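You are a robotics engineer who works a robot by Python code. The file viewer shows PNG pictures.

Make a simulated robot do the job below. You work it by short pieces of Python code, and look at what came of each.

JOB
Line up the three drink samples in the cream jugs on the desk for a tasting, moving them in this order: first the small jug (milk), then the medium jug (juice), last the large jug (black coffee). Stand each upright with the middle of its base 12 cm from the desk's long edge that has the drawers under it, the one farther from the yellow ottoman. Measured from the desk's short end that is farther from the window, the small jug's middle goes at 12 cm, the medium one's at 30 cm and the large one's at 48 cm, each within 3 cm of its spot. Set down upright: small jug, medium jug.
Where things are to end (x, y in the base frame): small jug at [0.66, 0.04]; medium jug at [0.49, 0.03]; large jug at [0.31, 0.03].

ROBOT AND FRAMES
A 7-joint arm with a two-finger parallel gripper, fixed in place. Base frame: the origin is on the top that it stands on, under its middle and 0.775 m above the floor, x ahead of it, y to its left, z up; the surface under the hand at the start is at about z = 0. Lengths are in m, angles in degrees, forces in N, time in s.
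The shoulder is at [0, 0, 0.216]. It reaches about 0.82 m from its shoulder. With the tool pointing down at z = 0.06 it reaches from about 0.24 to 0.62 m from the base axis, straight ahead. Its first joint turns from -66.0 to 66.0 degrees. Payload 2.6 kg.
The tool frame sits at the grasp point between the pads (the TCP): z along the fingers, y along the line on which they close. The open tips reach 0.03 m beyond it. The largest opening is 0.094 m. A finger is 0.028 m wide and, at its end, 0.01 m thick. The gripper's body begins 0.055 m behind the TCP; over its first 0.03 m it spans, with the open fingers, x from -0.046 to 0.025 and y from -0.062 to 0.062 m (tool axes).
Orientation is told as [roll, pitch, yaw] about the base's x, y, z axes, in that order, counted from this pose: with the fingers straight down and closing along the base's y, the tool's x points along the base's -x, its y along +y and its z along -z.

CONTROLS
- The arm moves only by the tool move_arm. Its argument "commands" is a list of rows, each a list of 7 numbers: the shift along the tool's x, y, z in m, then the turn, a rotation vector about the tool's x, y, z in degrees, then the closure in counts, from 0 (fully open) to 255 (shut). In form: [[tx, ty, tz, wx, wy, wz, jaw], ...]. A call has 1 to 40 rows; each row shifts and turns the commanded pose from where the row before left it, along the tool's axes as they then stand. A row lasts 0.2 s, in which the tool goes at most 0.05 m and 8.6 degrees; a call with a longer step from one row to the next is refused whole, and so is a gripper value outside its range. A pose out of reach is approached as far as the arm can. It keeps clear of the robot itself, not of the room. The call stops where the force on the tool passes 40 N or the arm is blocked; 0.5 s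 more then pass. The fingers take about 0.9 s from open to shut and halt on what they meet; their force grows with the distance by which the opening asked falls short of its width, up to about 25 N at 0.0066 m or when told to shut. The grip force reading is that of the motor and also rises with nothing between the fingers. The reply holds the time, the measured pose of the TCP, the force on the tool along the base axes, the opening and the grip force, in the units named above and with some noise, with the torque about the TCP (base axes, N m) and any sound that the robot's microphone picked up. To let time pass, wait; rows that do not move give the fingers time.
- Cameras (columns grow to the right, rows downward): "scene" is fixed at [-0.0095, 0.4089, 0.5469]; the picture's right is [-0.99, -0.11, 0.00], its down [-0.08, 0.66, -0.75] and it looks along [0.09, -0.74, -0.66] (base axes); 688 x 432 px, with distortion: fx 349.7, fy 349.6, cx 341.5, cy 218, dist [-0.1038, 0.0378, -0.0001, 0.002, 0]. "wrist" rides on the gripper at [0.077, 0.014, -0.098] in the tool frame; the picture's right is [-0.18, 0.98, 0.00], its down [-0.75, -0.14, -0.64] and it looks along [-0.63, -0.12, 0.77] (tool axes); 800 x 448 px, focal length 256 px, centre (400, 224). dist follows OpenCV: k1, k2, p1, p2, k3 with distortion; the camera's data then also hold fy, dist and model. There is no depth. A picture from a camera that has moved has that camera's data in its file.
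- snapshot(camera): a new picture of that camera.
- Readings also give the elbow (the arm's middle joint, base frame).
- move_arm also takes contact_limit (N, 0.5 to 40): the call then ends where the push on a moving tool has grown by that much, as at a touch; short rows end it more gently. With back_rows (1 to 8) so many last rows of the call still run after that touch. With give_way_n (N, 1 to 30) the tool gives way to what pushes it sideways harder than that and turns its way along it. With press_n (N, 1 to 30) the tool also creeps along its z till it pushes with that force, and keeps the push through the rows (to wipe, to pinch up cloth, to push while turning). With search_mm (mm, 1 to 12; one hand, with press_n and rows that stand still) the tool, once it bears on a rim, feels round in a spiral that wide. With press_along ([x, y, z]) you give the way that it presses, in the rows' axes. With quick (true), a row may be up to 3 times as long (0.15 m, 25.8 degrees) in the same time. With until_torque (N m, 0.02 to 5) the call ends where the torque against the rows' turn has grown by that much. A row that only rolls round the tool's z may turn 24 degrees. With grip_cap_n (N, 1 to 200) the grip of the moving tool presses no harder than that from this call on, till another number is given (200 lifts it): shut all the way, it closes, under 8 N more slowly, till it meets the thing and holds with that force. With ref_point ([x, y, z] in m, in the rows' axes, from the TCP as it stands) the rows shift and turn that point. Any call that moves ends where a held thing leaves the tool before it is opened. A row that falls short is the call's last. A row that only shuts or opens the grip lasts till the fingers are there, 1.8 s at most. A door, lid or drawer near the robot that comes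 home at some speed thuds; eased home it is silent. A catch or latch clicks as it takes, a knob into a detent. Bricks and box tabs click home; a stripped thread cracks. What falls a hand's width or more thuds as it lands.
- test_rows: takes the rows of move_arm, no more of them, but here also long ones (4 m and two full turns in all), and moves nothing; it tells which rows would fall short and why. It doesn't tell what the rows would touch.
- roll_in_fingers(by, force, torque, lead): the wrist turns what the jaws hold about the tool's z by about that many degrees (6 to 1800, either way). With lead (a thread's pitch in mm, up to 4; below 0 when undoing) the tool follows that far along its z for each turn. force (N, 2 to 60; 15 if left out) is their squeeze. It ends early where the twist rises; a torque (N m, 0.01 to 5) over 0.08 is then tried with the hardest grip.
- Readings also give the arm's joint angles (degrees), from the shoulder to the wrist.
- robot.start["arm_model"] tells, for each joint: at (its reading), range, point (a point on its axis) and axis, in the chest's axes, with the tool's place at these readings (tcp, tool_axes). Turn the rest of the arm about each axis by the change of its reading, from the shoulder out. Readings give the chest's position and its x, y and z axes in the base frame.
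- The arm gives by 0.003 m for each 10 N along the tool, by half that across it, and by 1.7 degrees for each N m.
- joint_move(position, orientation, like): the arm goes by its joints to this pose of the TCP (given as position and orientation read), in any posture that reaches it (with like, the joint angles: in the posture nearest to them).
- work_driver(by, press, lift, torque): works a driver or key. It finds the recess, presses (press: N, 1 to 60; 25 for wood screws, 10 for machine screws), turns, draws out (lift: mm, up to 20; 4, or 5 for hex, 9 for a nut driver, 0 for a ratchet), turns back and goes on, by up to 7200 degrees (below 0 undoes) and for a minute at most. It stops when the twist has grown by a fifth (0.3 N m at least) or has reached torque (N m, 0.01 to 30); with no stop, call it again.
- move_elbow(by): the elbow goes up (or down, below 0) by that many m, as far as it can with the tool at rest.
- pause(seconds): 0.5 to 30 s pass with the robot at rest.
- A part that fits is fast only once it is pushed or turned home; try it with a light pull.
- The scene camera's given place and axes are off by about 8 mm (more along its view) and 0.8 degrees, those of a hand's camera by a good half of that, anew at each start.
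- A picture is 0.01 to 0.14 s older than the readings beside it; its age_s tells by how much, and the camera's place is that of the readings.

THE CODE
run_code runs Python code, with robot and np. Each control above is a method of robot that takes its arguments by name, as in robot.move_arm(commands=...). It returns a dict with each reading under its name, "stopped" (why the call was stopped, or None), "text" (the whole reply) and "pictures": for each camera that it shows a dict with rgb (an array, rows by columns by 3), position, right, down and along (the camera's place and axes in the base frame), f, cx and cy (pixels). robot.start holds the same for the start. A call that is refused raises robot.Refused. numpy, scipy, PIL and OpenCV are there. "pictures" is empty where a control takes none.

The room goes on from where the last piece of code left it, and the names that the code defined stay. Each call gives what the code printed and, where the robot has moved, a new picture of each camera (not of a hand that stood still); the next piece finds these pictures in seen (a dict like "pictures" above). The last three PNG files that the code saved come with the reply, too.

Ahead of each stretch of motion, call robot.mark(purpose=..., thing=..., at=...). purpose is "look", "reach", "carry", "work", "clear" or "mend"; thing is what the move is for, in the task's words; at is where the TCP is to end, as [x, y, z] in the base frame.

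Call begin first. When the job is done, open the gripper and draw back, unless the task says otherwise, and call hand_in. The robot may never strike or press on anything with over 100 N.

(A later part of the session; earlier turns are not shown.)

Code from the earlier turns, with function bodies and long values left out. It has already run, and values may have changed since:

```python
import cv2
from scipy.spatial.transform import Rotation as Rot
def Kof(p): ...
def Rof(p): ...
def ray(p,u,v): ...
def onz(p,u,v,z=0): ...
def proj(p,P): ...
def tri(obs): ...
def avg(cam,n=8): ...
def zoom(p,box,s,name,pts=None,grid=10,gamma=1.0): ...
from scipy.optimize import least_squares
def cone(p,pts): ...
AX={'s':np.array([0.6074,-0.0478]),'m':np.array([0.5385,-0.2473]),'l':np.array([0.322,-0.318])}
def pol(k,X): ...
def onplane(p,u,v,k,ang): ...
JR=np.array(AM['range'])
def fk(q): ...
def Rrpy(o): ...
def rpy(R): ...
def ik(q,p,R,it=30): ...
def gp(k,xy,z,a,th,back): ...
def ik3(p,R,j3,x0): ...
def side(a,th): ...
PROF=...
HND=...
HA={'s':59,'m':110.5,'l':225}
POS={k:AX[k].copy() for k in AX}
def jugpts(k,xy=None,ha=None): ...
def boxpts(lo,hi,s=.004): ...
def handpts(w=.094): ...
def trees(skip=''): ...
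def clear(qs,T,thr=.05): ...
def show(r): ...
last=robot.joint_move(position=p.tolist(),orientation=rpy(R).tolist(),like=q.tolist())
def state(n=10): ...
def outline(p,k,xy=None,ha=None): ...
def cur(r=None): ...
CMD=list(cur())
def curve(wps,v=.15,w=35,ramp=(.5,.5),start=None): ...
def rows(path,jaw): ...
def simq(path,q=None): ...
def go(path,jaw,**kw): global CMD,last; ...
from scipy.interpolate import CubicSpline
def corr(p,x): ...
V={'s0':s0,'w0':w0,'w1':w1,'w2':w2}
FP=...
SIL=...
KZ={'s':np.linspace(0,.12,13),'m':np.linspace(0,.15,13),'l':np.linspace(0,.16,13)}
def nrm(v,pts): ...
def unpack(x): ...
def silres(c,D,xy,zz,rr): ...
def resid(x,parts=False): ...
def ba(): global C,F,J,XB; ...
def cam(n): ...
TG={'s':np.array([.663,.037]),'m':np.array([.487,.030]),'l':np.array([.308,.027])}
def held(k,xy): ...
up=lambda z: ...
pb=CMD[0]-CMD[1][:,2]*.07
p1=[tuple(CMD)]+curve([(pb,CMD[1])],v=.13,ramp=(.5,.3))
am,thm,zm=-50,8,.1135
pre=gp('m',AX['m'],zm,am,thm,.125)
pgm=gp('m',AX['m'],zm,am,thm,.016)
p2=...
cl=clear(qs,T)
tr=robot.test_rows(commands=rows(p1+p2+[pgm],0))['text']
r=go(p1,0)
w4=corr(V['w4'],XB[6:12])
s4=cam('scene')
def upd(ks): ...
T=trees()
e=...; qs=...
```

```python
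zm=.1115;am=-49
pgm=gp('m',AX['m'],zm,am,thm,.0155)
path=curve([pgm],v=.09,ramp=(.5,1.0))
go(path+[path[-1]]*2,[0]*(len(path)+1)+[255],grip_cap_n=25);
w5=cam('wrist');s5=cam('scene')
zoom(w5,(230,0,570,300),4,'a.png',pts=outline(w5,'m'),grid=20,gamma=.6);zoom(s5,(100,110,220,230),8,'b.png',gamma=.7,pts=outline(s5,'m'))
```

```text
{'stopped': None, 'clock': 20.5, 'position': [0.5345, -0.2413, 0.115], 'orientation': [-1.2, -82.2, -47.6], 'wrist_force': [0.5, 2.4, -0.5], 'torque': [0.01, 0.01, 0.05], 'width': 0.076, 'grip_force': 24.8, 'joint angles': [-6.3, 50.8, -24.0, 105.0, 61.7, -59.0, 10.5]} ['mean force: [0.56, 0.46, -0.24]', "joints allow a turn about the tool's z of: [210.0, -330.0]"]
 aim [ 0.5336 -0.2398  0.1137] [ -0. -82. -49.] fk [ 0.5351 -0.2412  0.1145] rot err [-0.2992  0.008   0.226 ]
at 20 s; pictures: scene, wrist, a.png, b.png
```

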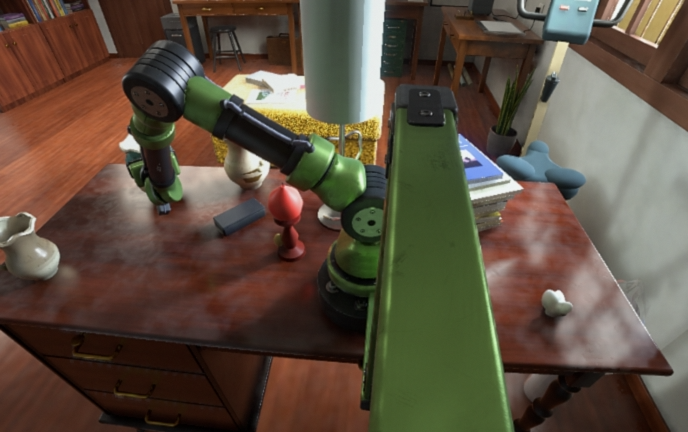

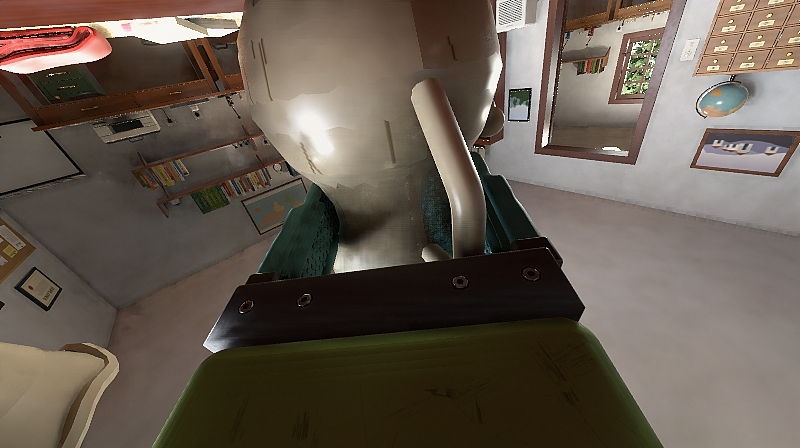

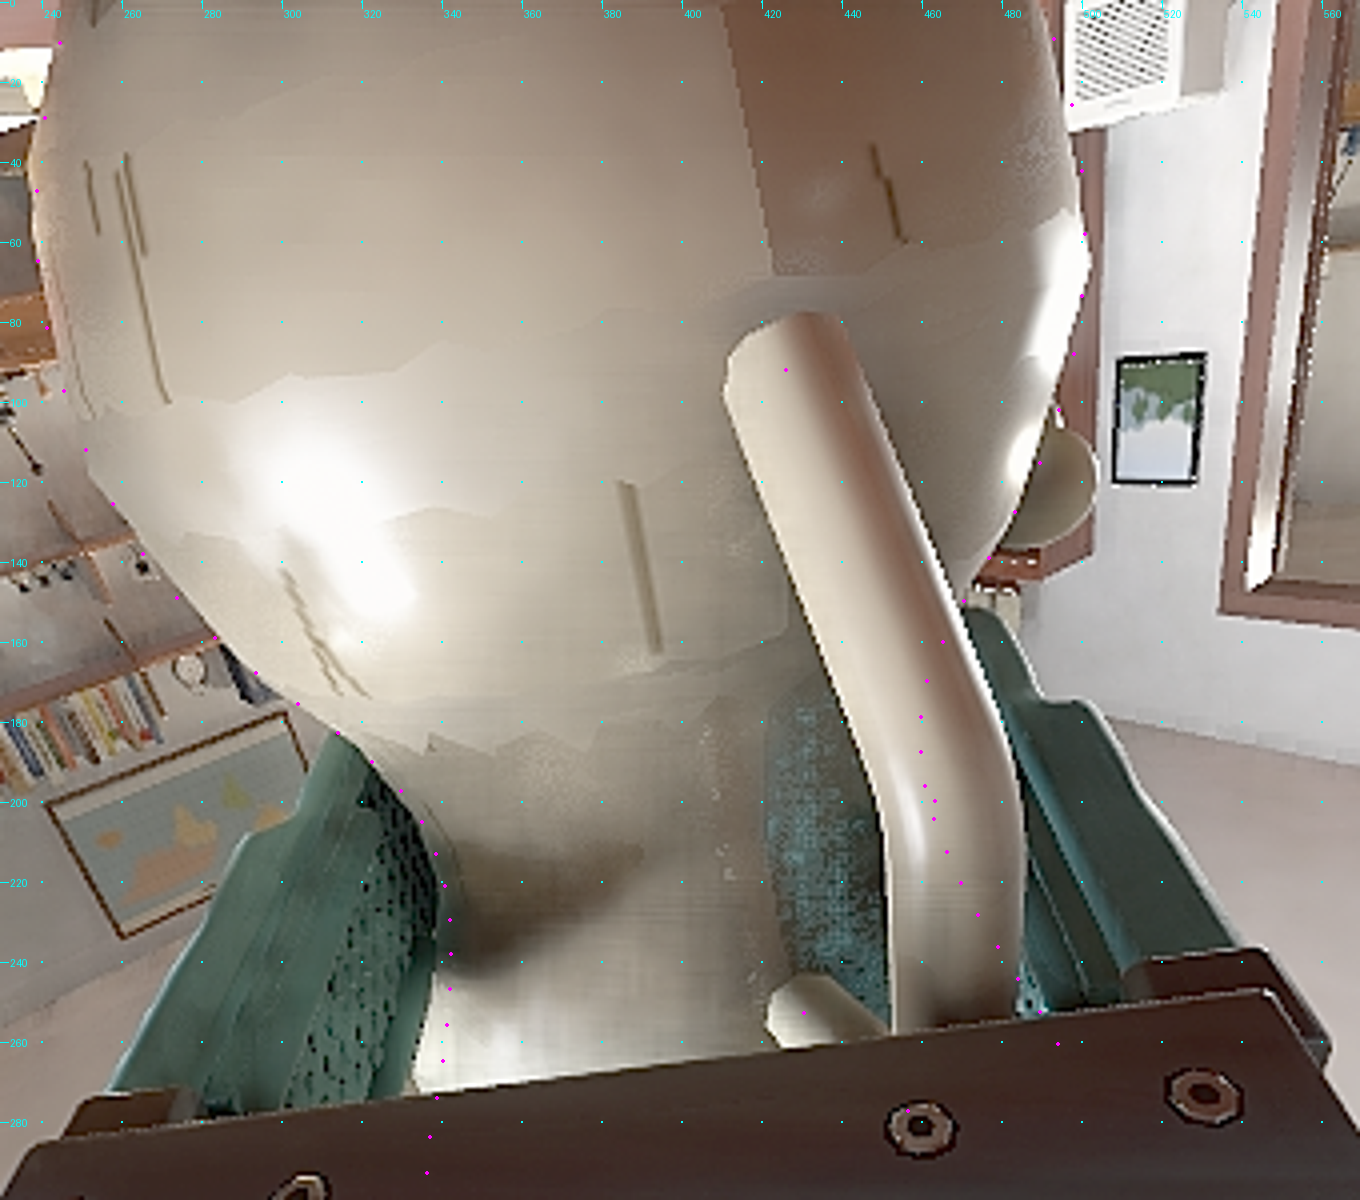

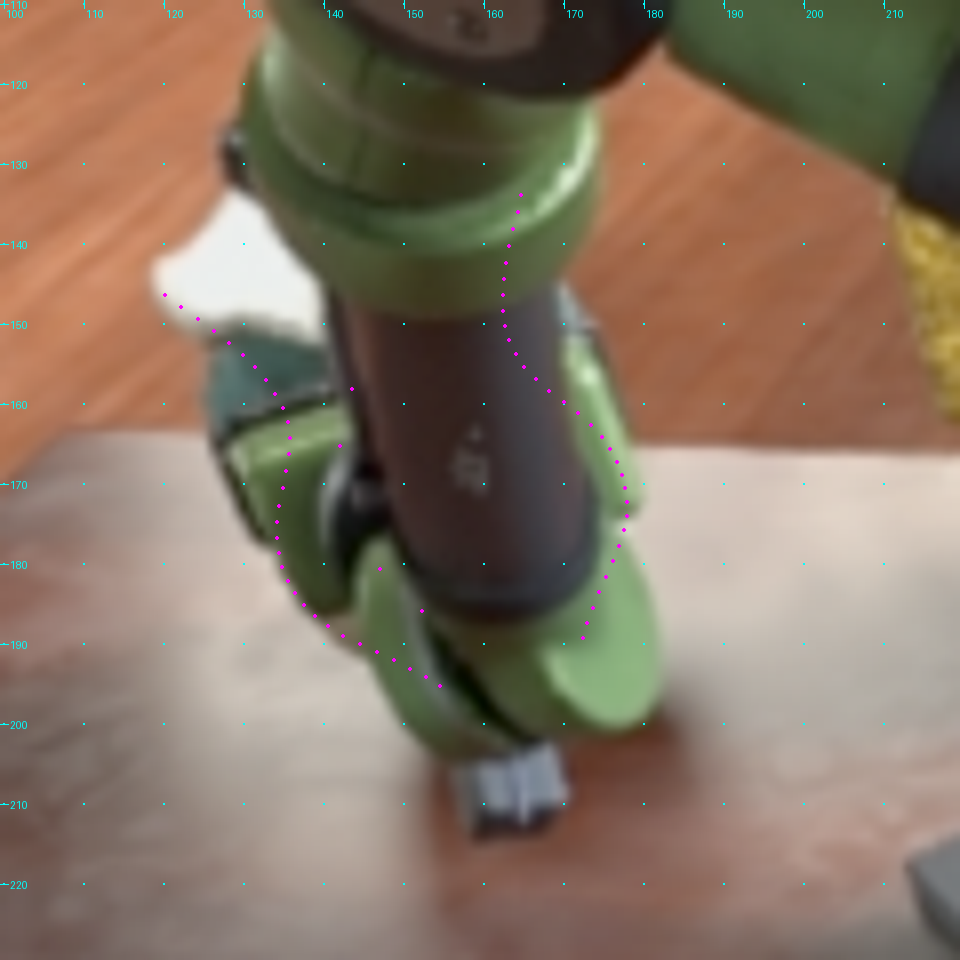

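```python
hm=held('m',AX['m'])
def plan_rest(amt,al,alt,thl=9,zl=.118,bkl=.015,verbose=True):
    Rt=side(amt,thm);pt=np.r_[TG['m'],0]-Rt@hm
    c1=curve([(CMD[0]+up(.03),CMD[1]),(CMD[0]*.8+pt*.2+up(.032),CMD[1]),(CMD[0]*.2+pt*.8+up(.032),Rt),(pt+up(.03),Rt),(pt+up(.01),Rt)],v=.11,ramp=(1.2,1.0))
    c2=curve([(pt,Rt)],start=c1[-1]);pb=pt-Rt[:,2]*.1;c3=curve([(pb,Rt)],start=c2[-1])
    g=gp('l',AX['l'],zl,al,thl,bkl);pre=gp('l',AX['l'],zl,al,thl,.125)
    c4=curve([(np.array([.34,.125,.135]),side(amt-8,thl)),(np.array([.315,-.05,.14]),side(al+3,thl)),pre],start=c3[-1]);c5=curve([g],start=c4[-1])
    t=gp('l',TG['l'],zl,alt,thl,bkl)
    c6=curve([(g[0]+up(.06),g[1]),(t[0]+up(.06),t[1]),t],start=c5[-1]);c7=curve([(t[0]-t[1][:,2]*.075,t[1])],start=c6[-1])
    q=np.array(last['joint angles'])
    for n,c in dict(c1=c1,c2=c2,c3=c3,c4=c4,c5=c5,c6=c6,c7=c7).items():
        qs,e=simq(c,q);q=qs[-1];print('  ',n,q.round(),'margin',np.minimum(qs-JR[:,0],JR[:,1]-qs).min().round(1),round(e,4),'wrist',fk(q)[2][5].round(2))
    return c1,pt,Rt
for args in [(-49,-85,-60),(-45,-85,-55),(-55,-90,-65)]:
    print(args);plan_rest(*args)
```

```text
(-49, -85, -60)
   c1 [-41.  45. -15. 110. 112. -82.  -2.] margin 23.0 0.0 wrist [0.35 0.19 0.15]
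   c2 [-41.  47. -15. 110. 112. -81.  -1.] margin 23.0 0.0 wrist [0.35 0.19 0.14]
   c3 [-53.  44. -12. 112. 128. -92.   1.] margin 10.8 0.0 wrist [0.28 0.27 0.16]
   c4 [-27.  37. -28. 133. 116. -77.   6.] margin 6.2 0.0 wrist [0.3  0.   0.17]
   c5 [-10.  44. -33. 126.  94. -66.  10.] margin 14.4 0.0 wrist [ 0.31 -0.11  0.15]
   c6 [-59.  37. -14. 133. 139. -92.  14.] margin 5.0 0.0 wrist [0.2  0.21 0.15]
   c7 [ -64.   36.   -5.  127.  155. -105.   17.] margin 0.0 0.0 wrist [0.16 0.28 0.16]
(-45, -85, -55)
   c1 [-41.  44. -15. 113. 106. -80.   1.] margin 23.5 0.0 wrist [0.34 0.18 0.15]
   c2 [-41.  46. -14. 113. 106. -80.   2.] margin 23.4 0.0 wrist [0.34 0.18 0.14]
   c3 [-53.  41. -11. 117. 122. -90.   4.] margin 11.0 0.0 wrist [0.27 0.25 0.16]
   c4 [-26.  36. -28. 133. 116. -77.   6.] margin 6.4 0.0 wrist [0.3  0.   0.17]
   c5 [-10.  44. -32. 126.  94. -66.  10.] margin 14.4 0.0 wrist [ 0.31 -0.11  0.15]
   c6 [-59.  36. -12. 137. 133. -91.  17.] margin 3.4 0.0 wrist [0.19 0.2  0.15]
   c7 [ -64.   34.   -3.  132.  151. -104.   19.] margin 0.0 0.0 wrist [0.14 0.26 0.16]
(-55, -90, -65)
   c1 [-41.  48. -15. 105. 120. -85.  -5.] margin 22.6 0.0 wrist [0.36 0.2  0.15]
   c2 [-41.  49. -15. 104. 120. -84.  -4.] margin 22.6 0.0 wrist [0.36 0.2  0.14]
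   c3 [-53.  47. -13. 104. 136. -96.  -2.] margin 11.0 0.0 wrist [0.31 0.29 0.16]
   c4 [-26.  39. -28. 127. 124. -78.   1.] margin 6.2 0.0 wrist [0.32 0.   0.17]
   c5 [-11.  45. -32. 123. 103. -66.   4.] margin 20.2 0.0 wrist [ 0.32 -0.1   0.15]
   c6 [-59.  38. -15. 129. 144. -94.  12.] margin 5.2 0.0 wrist [0.22 0.22 0.15]
   c7 [ -64.   38.   -8.  123.  159. -107.   15.] margin 0.0 0.0 wrist [0.19 0.29 0.16]
at 20 s; pictures: none, as the robot has not moved
```

```python
path,pt,Rt=plan_rest(-49,-85,-60)
qs,e=simq(path);cl=clear(qs,trees('m'));print(len(path),cl);tr=robot.test_rows(commands=rows(path,255))['text'];print(tr)
X=np.array([CMD[0]]*2+[p for p,_ in path]+[path[-1][0]]);print('acc',np.abs(np.diff(X,2,axis=0)/.04).max(0))
assert 'every row' in tr
robot.mark(purpose='carry',thing='medium jug',at=pt.round(3).tolist())
go(path,255);
```

```text
c1 [-41.  45. -15. 110. 112. -82.  -2.] margin 23.0 0.0 wrist [0.35 0.19 0.15]
   c2 [-41.  47. -15. 110. 112. -81.  -1.] margin 23.0 0.0 wrist [0.35 0.19 0.14]
   c3 [-53.  44. -12. 112. 128. -92.   1.] margin 10.8 0.0 wrist [0.28 0.27 0.16]
   c4 [-27.  37. -28. 133. 116. -77.   6.] margin 6.2 0.0 wrist [0.3  0.   0.17]
   c5 [-10.  44. -33. 126.  94. -66.  10.] margin 14.4 0.0 wrist [ 0.31 -0.11  0.15]
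   c6 [-59.  37. -14. 133. 139. -92.  14.] margin 5.0 0.0 wrist [0.2  0.21 0.15]
   c7 [ -64.   36.   -5.  127.  155. -105.   17.] margin 0.0 0.0 wrist [0.16 0.28 0.16]
20 {('cam', 'desk'): (0.0244, 0)}
every row is in reach
acc [0.0512 0.2544 0.1544]
{'stopped': None, 'clock': 24.6, 'position': [0.4763, 0.0407, 0.1212], 'orientation': [-0.9, -82.0, -47.8], 'wrist_force': [-0.4, 0.7, -7.0], 'torque': [0.02, 0.04, -0.01], 'width': 0.0759, 'grip_force': 25.0, 'joint angles': [-40.8, 45.6, -14.6, 110.1, 111.4, -81.8, -1.3]} ["joints allow a turn about the tool's z of: [180.0, -180.0]"]
 aim [0.4769 0.0416 0.1237] [ -0. -82. -49.] fk [0.4769 0.0405 0.1224] rot err [-0.1653 -0.0106  0.1532]
at 25 s; pictures: scene, wrist
```

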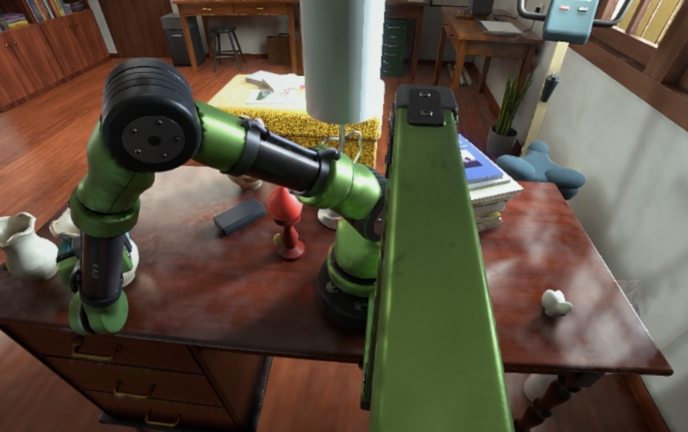

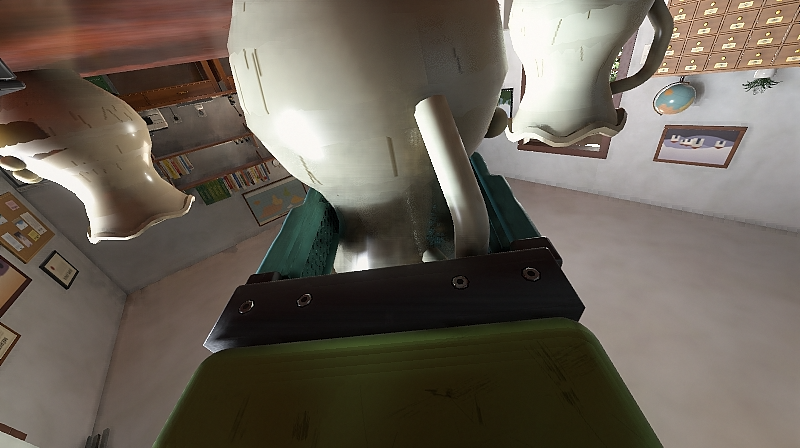

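```python
V['w6']=avg('wrist');w6=corr(V['w6'],XB[6:12])
def hit(p,k,xy,u,v):
    r=ray(p,u,v);t=np.arange(.02,.4,.0001);X=p['position']+t[:,None]*r;d=np.linalg.norm(X[:,:2]-xy,axis=1)-np.interp(X[:,2],*PROF[k]);return X[np.argmax(d<0)] if (d<0).any() else None
def track(a,b,pts,h=10,s=35):
    f=lambda p:(lambda g:g-cv2.GaussianBlur(g,(0,0),4))(np.log(cv2.cvtColor(p['rgb'],cv2.COLOR_RGB2GRAY).astype(np.float32)+10))
    A=np.pad(f(a),60);Bm=np.pad(f(b),60);out=[]
    for u,v in pts:
        U,W=int(u)+60,int(v)+60;m=cv2.matchTemplate(Bm[W-h-s:W+h+s+1,U-h-s:U+h+s+1],A[W-h:W+h+1,U-h:U+h+1],cv2.TM_CCOEFF_NORMED);_,mx,_,l=cv2.minMaxLoc(m);out.append((u+l[0]-s,v+l[1]-s,mx))
    return np.array(out)
pts=[(261,38),(266,63),(251,40),(271,100),(386,120),(393,162),(448,36),(455,60),(300,142),(321,173)]
tk=track(w5,w6,pts);print(np.c_[pts,tk])
zoom(w6,(220,0,560,300),4,'a.png',pts=tk[:,:2],grid=20,gamma=.6);zoom(w6,(0,50,220,260),5,'b.png',pts=outline(w6,'l'),grid=20,gamma=.6)
```

```text
[[261.      38.     254.      47.       0.782 ]
 [266.      63.     261.      76.       0.9125]
 [251.      40.     244.      49.       0.7922]
 [271.     100.     267.     113.       0.8866]
 [386.     120.     388.     136.       0.8921]
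 [393.     162.     395.     175.       0.8398]
 [448.      36.     454.      48.       0.694 ]
 [455.      60.     461.      73.       0.6341]
 [300.     142.     299.     155.       0.682 ]
 [321.     173.     306.     145.       0.6556]]
at 25 s; pictures: a.png, b.png
```

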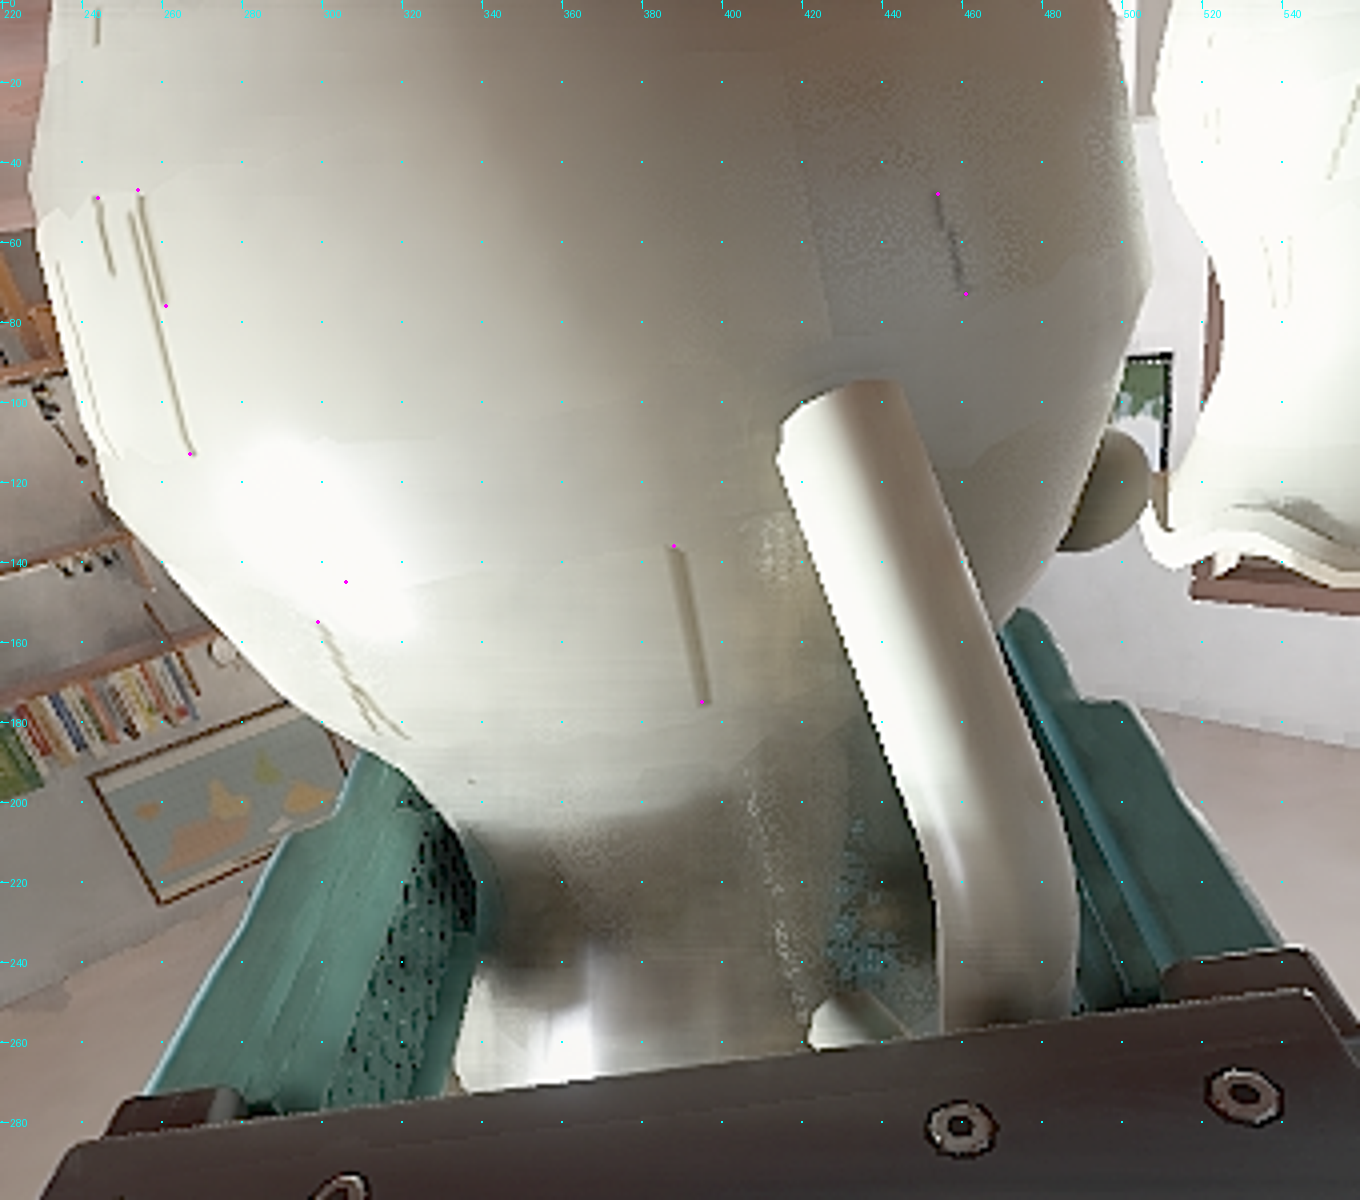

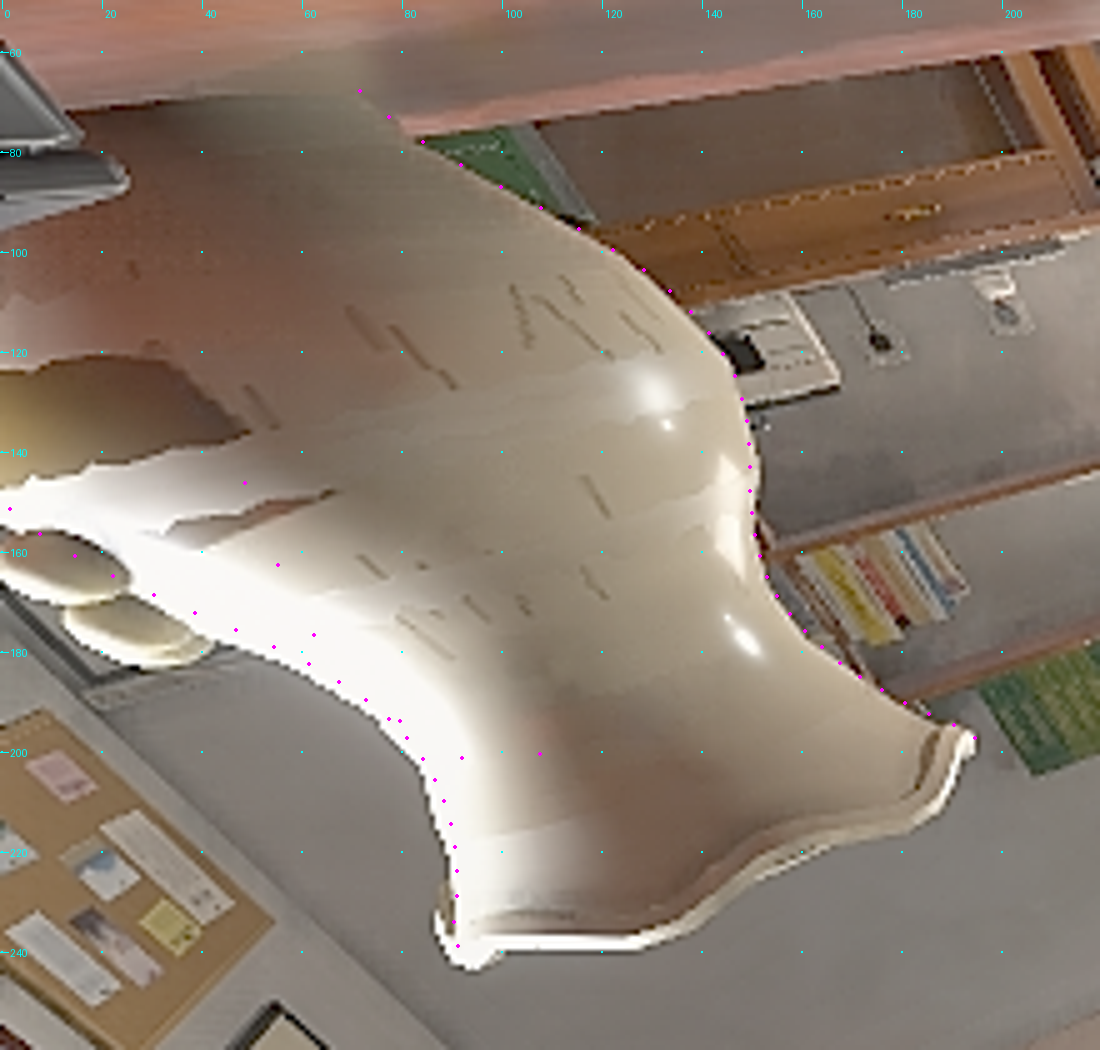

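```python
def jugpose(p,Xl,uv,x0):
    f=lambda x:(proj(p,Xl@Rot.from_rotvec(x[3:]).as_matrix().T+x[:3])-uv).ravel()
    r=least_squares(f,x0,loss='soft_l1',x_scale=.01);return r.x[:3],Rot.from_rotvec(r.x[3:]),np.abs(r.fun).max()
def nearray(p,uv,X): r=ray(p,*uv);return p['position']+r*((X-p['position'])@r)
Xl=np.array([hit(w5,'m',AX['m'],*q) for q in pts[:9]]+[nearray(w5,(487,121),F['orn']),nearray(w5,(432,254),F['h3'])])-np.r_[AX['m'],0]
uv=np.r_[tk[:9,:2],[[491,122],[432,257.5]]]
bp,Rj,er=jugpose(w6,Xl,uv,np.r_[TG['m'],.008,0,0,0]);print(bp,Rj.as_rotvec(degrees=True),er,'axis',Rj.apply([0,0,1]))
```

```text
[0.4796 0.0394 0.0081] [3.6544 2.8781 0.5449] 0.9232642913723623 axis [ 0.0505 -0.0635  0.9967]
at 25 s; pictures: none, as the robot has not moved
```

```python
def level(bp,Rj,xy):
    pc,Rc=cur();ax=Rj.apply([0,0,1]);c=np.cross(ax,[0,0,1]);Rfix=Rot.from_rotvec(c/np.linalg.norm(c)*np.arccos(ax[2])).as_matrix()
    return np.r_[xy,0]+Rfix@(pc-bp)+(CMD[0]-pc),Rfix@CMD[1]
pl,Rl=level(bp,Rj,TG['m']+[-.001,.001]);print(pl,rpy(Rl))
path=curve([(pl+up(.006),Rl),(pl+up(.004),Rl),(pl-up(.002),Rl)],v=.012,w=7,ramp=(.4,.5))
qs,e=simq(path);cl=clear(qs,trees('m'));print(len(path),cl)
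assert min(v[0] for v in cl.values())>.01
go(path,255,contact_limit=8);
```

```text
[0.4776 0.0404 0.115 ] [ -3.4667 -86.6411 -45.5475]
9 {('cam', 'desk'): (0.0146, 8)}
{'stopped': "stopped in row 9: the force on the tool changed by as much as was asked; the commanded pose now lies on the row's line, as far along as the tool got", 'clock': 27.1, 'position': [0.4794, 0.0409, 0.1149], 'orientation': [-6.0, -87.0, -42.7], 'wrist_force': [0.7, 1.0, -5.5], 'torque': [-0.03, 0.0, 0.01], 'width': 0.0759, 'grip_force': 24.8, 'joint angles': [-42.6, 50.1, -16.6, 108.8, 111.8, -85.3, 3.4]} ["joints allow a turn about the tool's z of: [180.0, -180.0]", "stopped in row 9: the force on the tool changed by as much as was asked; the commanded pose now lies on the row's line, as far along as the tool got"]
 aim [0.4776 0.0404 0.113 ] [ -3.4667 -86.6411 -45.5475] fk [0.4784 0.0405 0.1139] rot err [-0.2428 -0.0964  0.2463]
at 27 s; pictures: scene, wrist
```

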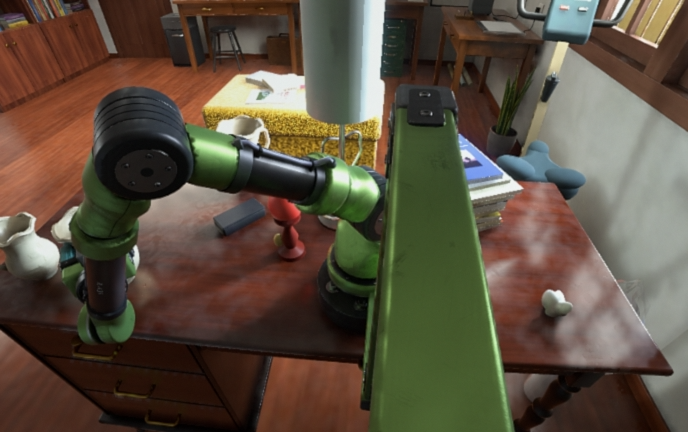

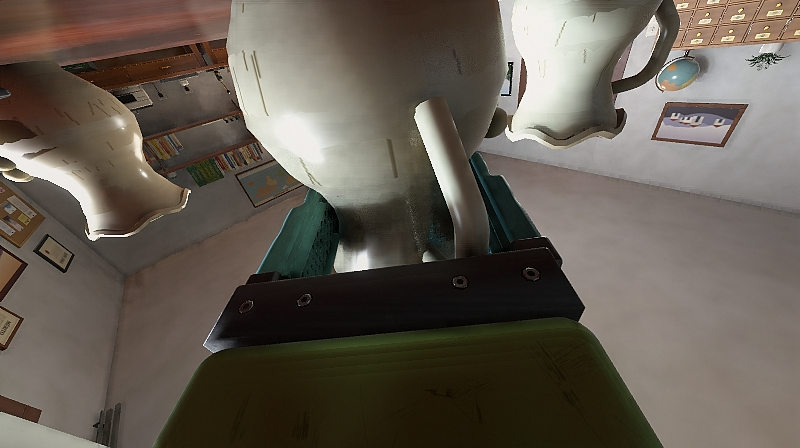

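```python
w7=cam('wrist');tk7=track(w6,w7,tk[:9,:2],s=8);print(tk7-np.c_[tk[:9,:2],np.zeros(9)])
bp7,Rj7,er=jugpose(w7,Xl,np.r_[tk7[:,:2],uv[9:]+[0,.5]],np.r_[TG['m'],0,0,0,0]);print(bp7,Rj7.as_rotvec(degrees=True),er)
SIL['l']['w6']=[(84,78),(100,87),(123,100),(135,110),(145,121),(151.5,144),(150.5,158),(154,169),(161,177.5),(176,188),(47,179),(60,185),(73,192),(84,202),(88,213),(90,224)]
ba();upd('l');POS['m']=bp7[:2];HA['m']=110.2
print([pol('l',tri([(C['s0'],*a),(C['w6'],*b)])[0]) for a,b in [((260.5,163),(12,163)),((263,158),(27,176))]])
```

```text
[[-1.      2.      0.9792]
 [-1.      1.      0.9894]
 [-1.      2.      0.9613]
 [-1.      1.      0.921 ]
 [ 0.      2.      0.9639]
 [ 0.      1.      0.94  ]
 [ 0.      1.      0.5666]
 [ 0.      2.      0.5521]
 [ 0.      2.      0.8903]]
[ 0.4862  0.0313 -0.0002] [0.1253 0.0864 0.4991] 1.425118085592601
[-0.0021  0.003   0.011  -0.0069  0.0047  0.0049  0.0004  0.0032 -0.0079
 -0.0004 -0.0034 -0.0029  0.0129  0.0285] {'prior': 0.87, 'fing': 0.81, 'orn': 0.46, 'h0': 0.45, 'h1': 0.19, 'h2': 0.78, 'h3': 0.45, 'corner': 0.25, 'box': 0.59, 'z': 0.12, 'ss0': 0.66, 'sw0': 0.43, 'sw1': 0.38, 'sw2': 0.37, 'sp': 0.34, 'ms0': 0.52, 'mw0': 0.37, 'mw1': 0.26, 'mw2': 0.36, 'mw4': 0.37, 'mp': 0.41, 'ls0': 0.56, 'lw0': 0.12, 'lw4': 0.45, 'lw6': 0.31, 'lp': 0.43}
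s [ 0.6068 -0.0467] [[0.     0.01   0.02   0.03   0.04   0.05   0.06   0.07   0.08   0.09
  0.1    0.11   0.12  ]
 [0.0205 0.0255 0.0326 0.0393 0.0428 0.043  0.0403 0.0354 0.0301 0.0279
  0.0294 0.0333 0.0387]]
m [ 0.5434 -0.2509] [[0.     0.0125 0.025  0.0375 0.05   0.0625 0.075  0.0875 0.1    0.1125
  0.125  0.1375 0.15  ]
 [0.0226 0.0311 0.0405 0.0483 0.0518 0.0518 0.0483 0.0414 0.0352 0.0339
  0.0364 0.0415 0.0485]]
l [ 0.3242 -0.3167] [[0.     0.0133 0.0267 0.04   0.0533 0.0667 0.08   0.0933 0.1067 0.12
  0.1333 0.1467 0.16  ]
 [0.0283 0.0347 0.0444 0.0529 0.0566 0.0558 0.051  0.0441 0.0384 0.0366
  0.0389 0.0445 0.053 ]]
orn [ 0.582  -0.217   0.0807] [ 0.0514 41.3443  0.0807]
h0 [ 0.5241 -0.2016  0.0579] [  0.053  111.3827   0.0579]
h1 [ 0.5201 -0.1855  0.085 ] [  0.0695 109.6277   0.085 ]
h2 [ 0.5239 -0.193   0.1219] [  0.0612 108.5816   0.1219]
h3 [ 0.5307 -0.2161  0.1265] [  0.0371 109.9939   0.1265]
corner [ 0.7988 -0.3673 -0.0002] [  0.2806 -24.4947  -0.0002]
box [ 0.3512 -0.1403  0.0265] [  0.2218 150.0772   0.0265]
[array([  0.0536, 156.6698,   0.0747]), array([  0.0546, 165.9072,   0.087 ])]
at 27 s; pictures: none, as the robot has not moved
```

```python
bc=np.array([onz(C['s0'],*q,.027) for q in [(213.5,218),(224,229),(264,207),(253,198)]]);print(bc)
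print(proj(C['w6'],bc),proj(C['w6'],bc*[1,1,0]))
BOX=np.array([(bc[0]*(1-a)+bc[1]*a)*(1-b)+(bc[3]*(1-a)+bc[2]*a)*b for a in np.linspace(0,1,25) for b in np.linspace(0,1,40)])
T=trees()
al,thl,zl=-95,7,.119
pgl=gp('l',AX['l'],zl,al,thl,.015);prel=gp('l',AX['l'],zl+.003,-88,thl+1,.115)
pb=CMD[0]-CMD[1][:,2]*.10+up(.008);Rb=side(-49,6)
p1=[tuple(CMD)]*2+curve([(pb,Rb)],v=.13,ramp=(.5,.3))
p2=curve([(np.array([.375,.15,.135]),side(-50,9)),(np.array([.31,.09,.14]),side(-62,10)),(np.array([.308,-.07,.142]),side(-85,9)),prel],v=.2,w=40,ramp=(.3,.7),start=p1[-1])
p3=curve([pgl],start=p2[-1])
q=None
for c in(p1,p2,p3):
    qs,e=simq(c,q);q=qs[-1];print(len(c),e,q.round(),np.minimum(qs-JR[:,0],JR[:,1]-qs).min(),clear(qs,T))
print(robot.test_rows(commands=rows(p1+p2+p3,0))['text'])
zoom(C['s0'],(200,185,280,245),12,'a.png',pts=proj(C['s0'],np.r_[bc,bc*[1,1,0]]),gamma=.6)
```

```text
[[ 0.3488 -0.1402  0.027 ]
 [ 0.3113 -0.1084  0.027 ]
 [ 0.2455 -0.1917  0.027 ]
 [ 0.2817 -0.2214  0.027 ]]
[[  14.5511   83.1271]
 [-143.2947   93.9606]
 [-220.3402  128.0661]
 [ -75.1456  111.7776]] [[ -33.6271   27.049 ]
 [-234.0159   16.3156]
 [-299.3161   71.6254]
 [-123.3262   67.0769]]
8 4.266105377972684e-06 [-54.  45. -13. 112. 128. -93.   3.] 10.193963782758296 {('fing', 'm'): (0.0079, 3), ('body', 'm'): (0.0009, 0), ('back', 'm'): (0.0291, 1), ('cam', 'm'): (0.039, 0), ('cam', 'desk'): (0.0154, 1), ('wrist', 'm'): (0.0453, 0)}
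13 9.557132036450148e-06 [-25.  39. -29. 129. 119. -77.   4.] 3.3444269531335564 {('fing', 'm'): (0.0365, 0), ('cam', 'desk'): (0.0372, 0), ('cam', 'box'): (0.0253, 12), ('fing', 'l'): (0.0428, 12)}
6 9.489356200233163e-06 [-11.  48. -32. 118. 112. -70.   1.] 18.300972929801304 {('fing', 'l'): (0.0056, 3), ('cam', 'box'): (0.0065, 4), ('cam', 'desk'): (0.0292, 5), ('body', 'l'): (0.0076, 5), ('back', 'l'): (0.0375, 5)}
every row is in reach
at 27 s; pictures: scene, wrist, a.png
```

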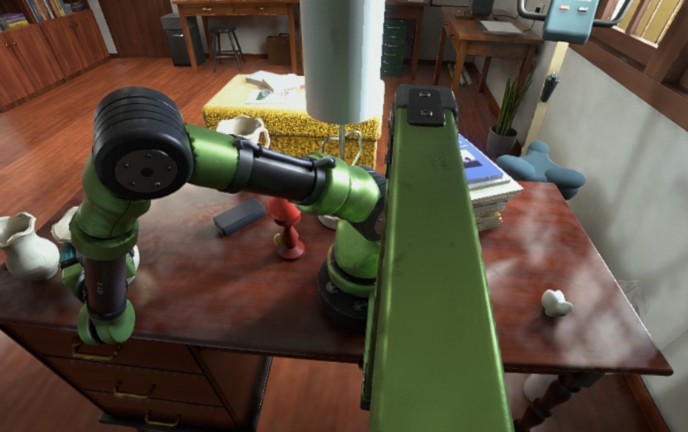

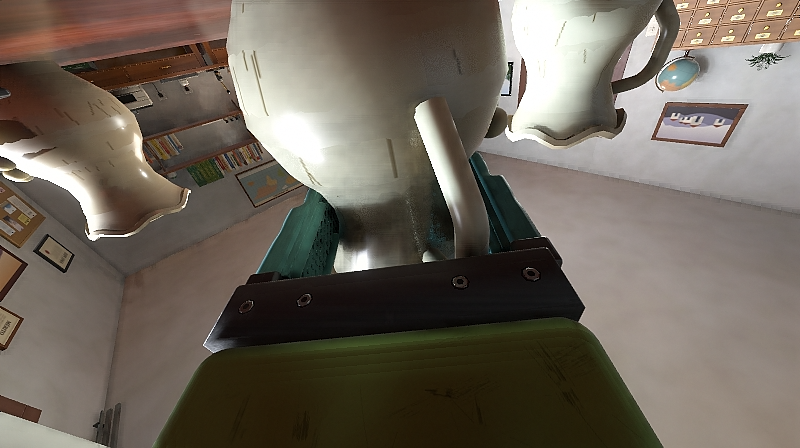

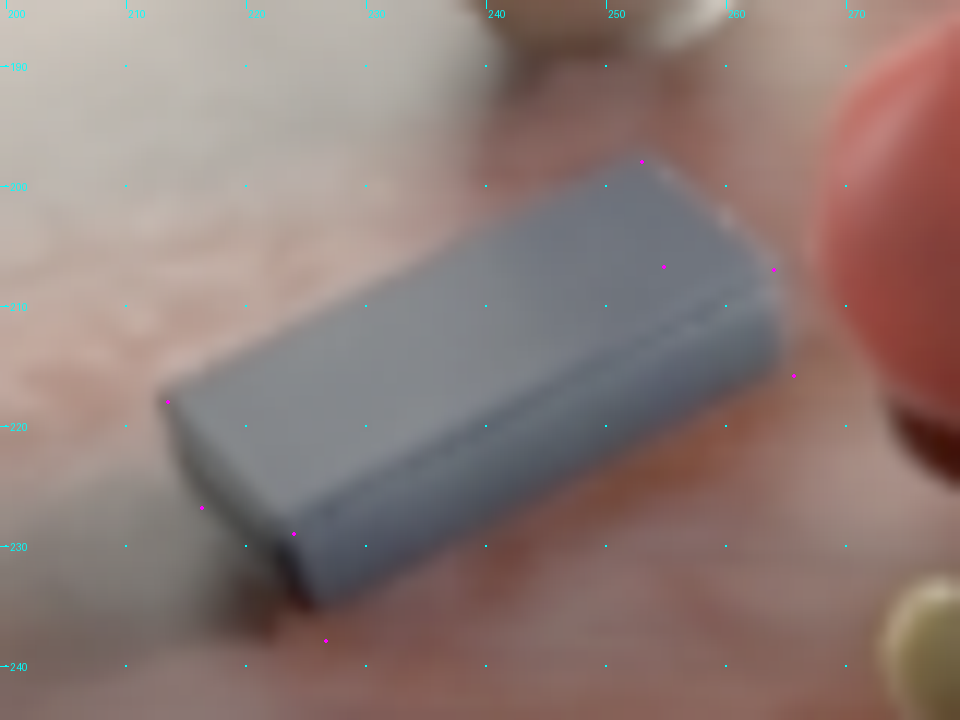

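```python
thl=8.5;pgl=gp('l',AX['l'],zl,al,thl,.015);prel=gp('l',AX['l'],zl+.002,-88,thl+.5,.115)
p2=curve([(np.array([.375,.145,.135]),side(-50,9)),(np.array([.31,.09,.14]),side(-62,10)),(np.array([.308,-.07,.142]),side(-85,9)),prel],v=.2,w=40,ramp=(.3,.7),start=p1[-1])
robot.mark(purpose='clear',thing='medium jug',at=pb.round(3).tolist())
r=go(p1,[36]+[0]*(len(p1)-1))
if not r['stopped']:
    qs,e=simq(p2);cl=clear(qs,T);print(cl);tr=robot.test_rows(commands=rows(p2,0))['text'];print(tr)
    if 'every row' in tr and min(v[0] for v in cl.values())>.02:
        robot.mark(purpose='reach',thing='large jug',at=pgl[0].round(3).tolist())
        go(p2,0)
```

```text
{'stopped': None, 'clock': 29.7, 'position': [0.4117, 0.1149, 0.1272], 'orientation': [1.4, -83.8, -50.3], 'wrist_force': [0.3, 0.7, -0.2], 'torque': [0.01, 0.03, 0.02], 'width': 0.0941, 'grip_force': 0.0, 'joint angles': [-54.2, 44.5, -13.0, 112.1, 127.7, -92.9, 2.6]} ["joints allow a turn about the tool's z of: [170.0, -210.0]"]
 aim [0.4129 0.1157 0.1277] [ -0. -84. -49.] fk [0.412  0.1151 0.1285] rot err [ 0.2496 -0.0013 -0.0028]
{('fing', 'm'): (0.0358, 0), ('cam', 'desk'): (0.0374, 0), ('cam', 'box'): (0.0285, 12), ('fing', 'l'): (0.0423, 12)}
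every row is in reach
{'stopped': None, 'clock': 32.7, 'position': [0.3183, -0.2046, 0.1404], 'orientation': [-0.7, -81.3, -87.4], 'wrist_force': [0.2, -0.2, 0.4], 'torque': [-0.01, 0.02, 0.01], 'width': 0.0941, 'grip_force': 0.1, 'joint angles': [-16.9, 35.4, -19.9, 129.6, 118.6, -83.3, 6.4]} ["joints allow a turn about the tool's z of: [220.0, -190.0]"]
 aim [ 0.3202 -0.2032  0.139 ] [ -0. -81. -88.] fk [ 0.3174 -0.2043  0.1396] rot err [-0.2205  0.1271 -0.1098]
at 33 s; pictures: scene, wrist
```

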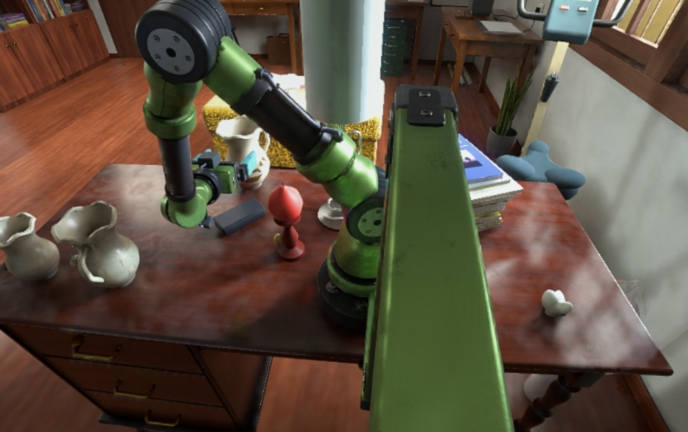

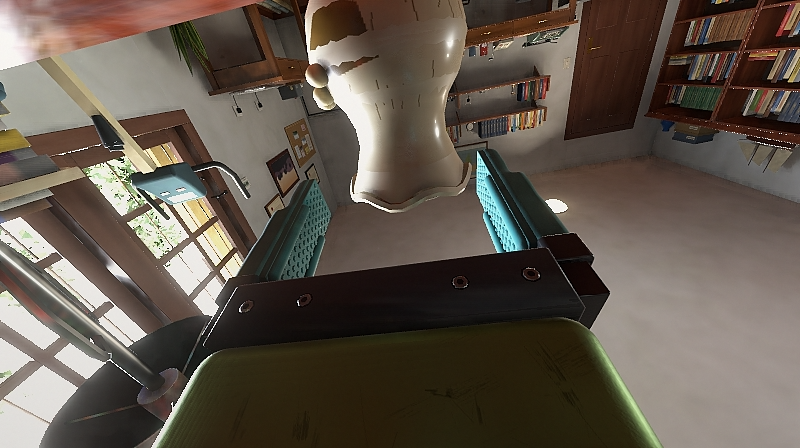

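```python
V['w8']=avg('wrist');w8=corr(V['w8'],XB[6:12]);s8=cam('scene')
zoom(w8,(285,0,505,225),5,'a.png',pts=outline(w8,'l'),grid=10,gamma=.6);zoom(s8,(150,105,310,245),8,'b.png',pts=outline(s8,'l'),gamma=.7);zoom(s8,(0,190,160,300),8,'c.png',gamma=.7,pts=np.r_[outline(s8,'s'),outline(s8,'m')])
```

```text
at 33 s; pictures: a.png, b.png, c.png
```

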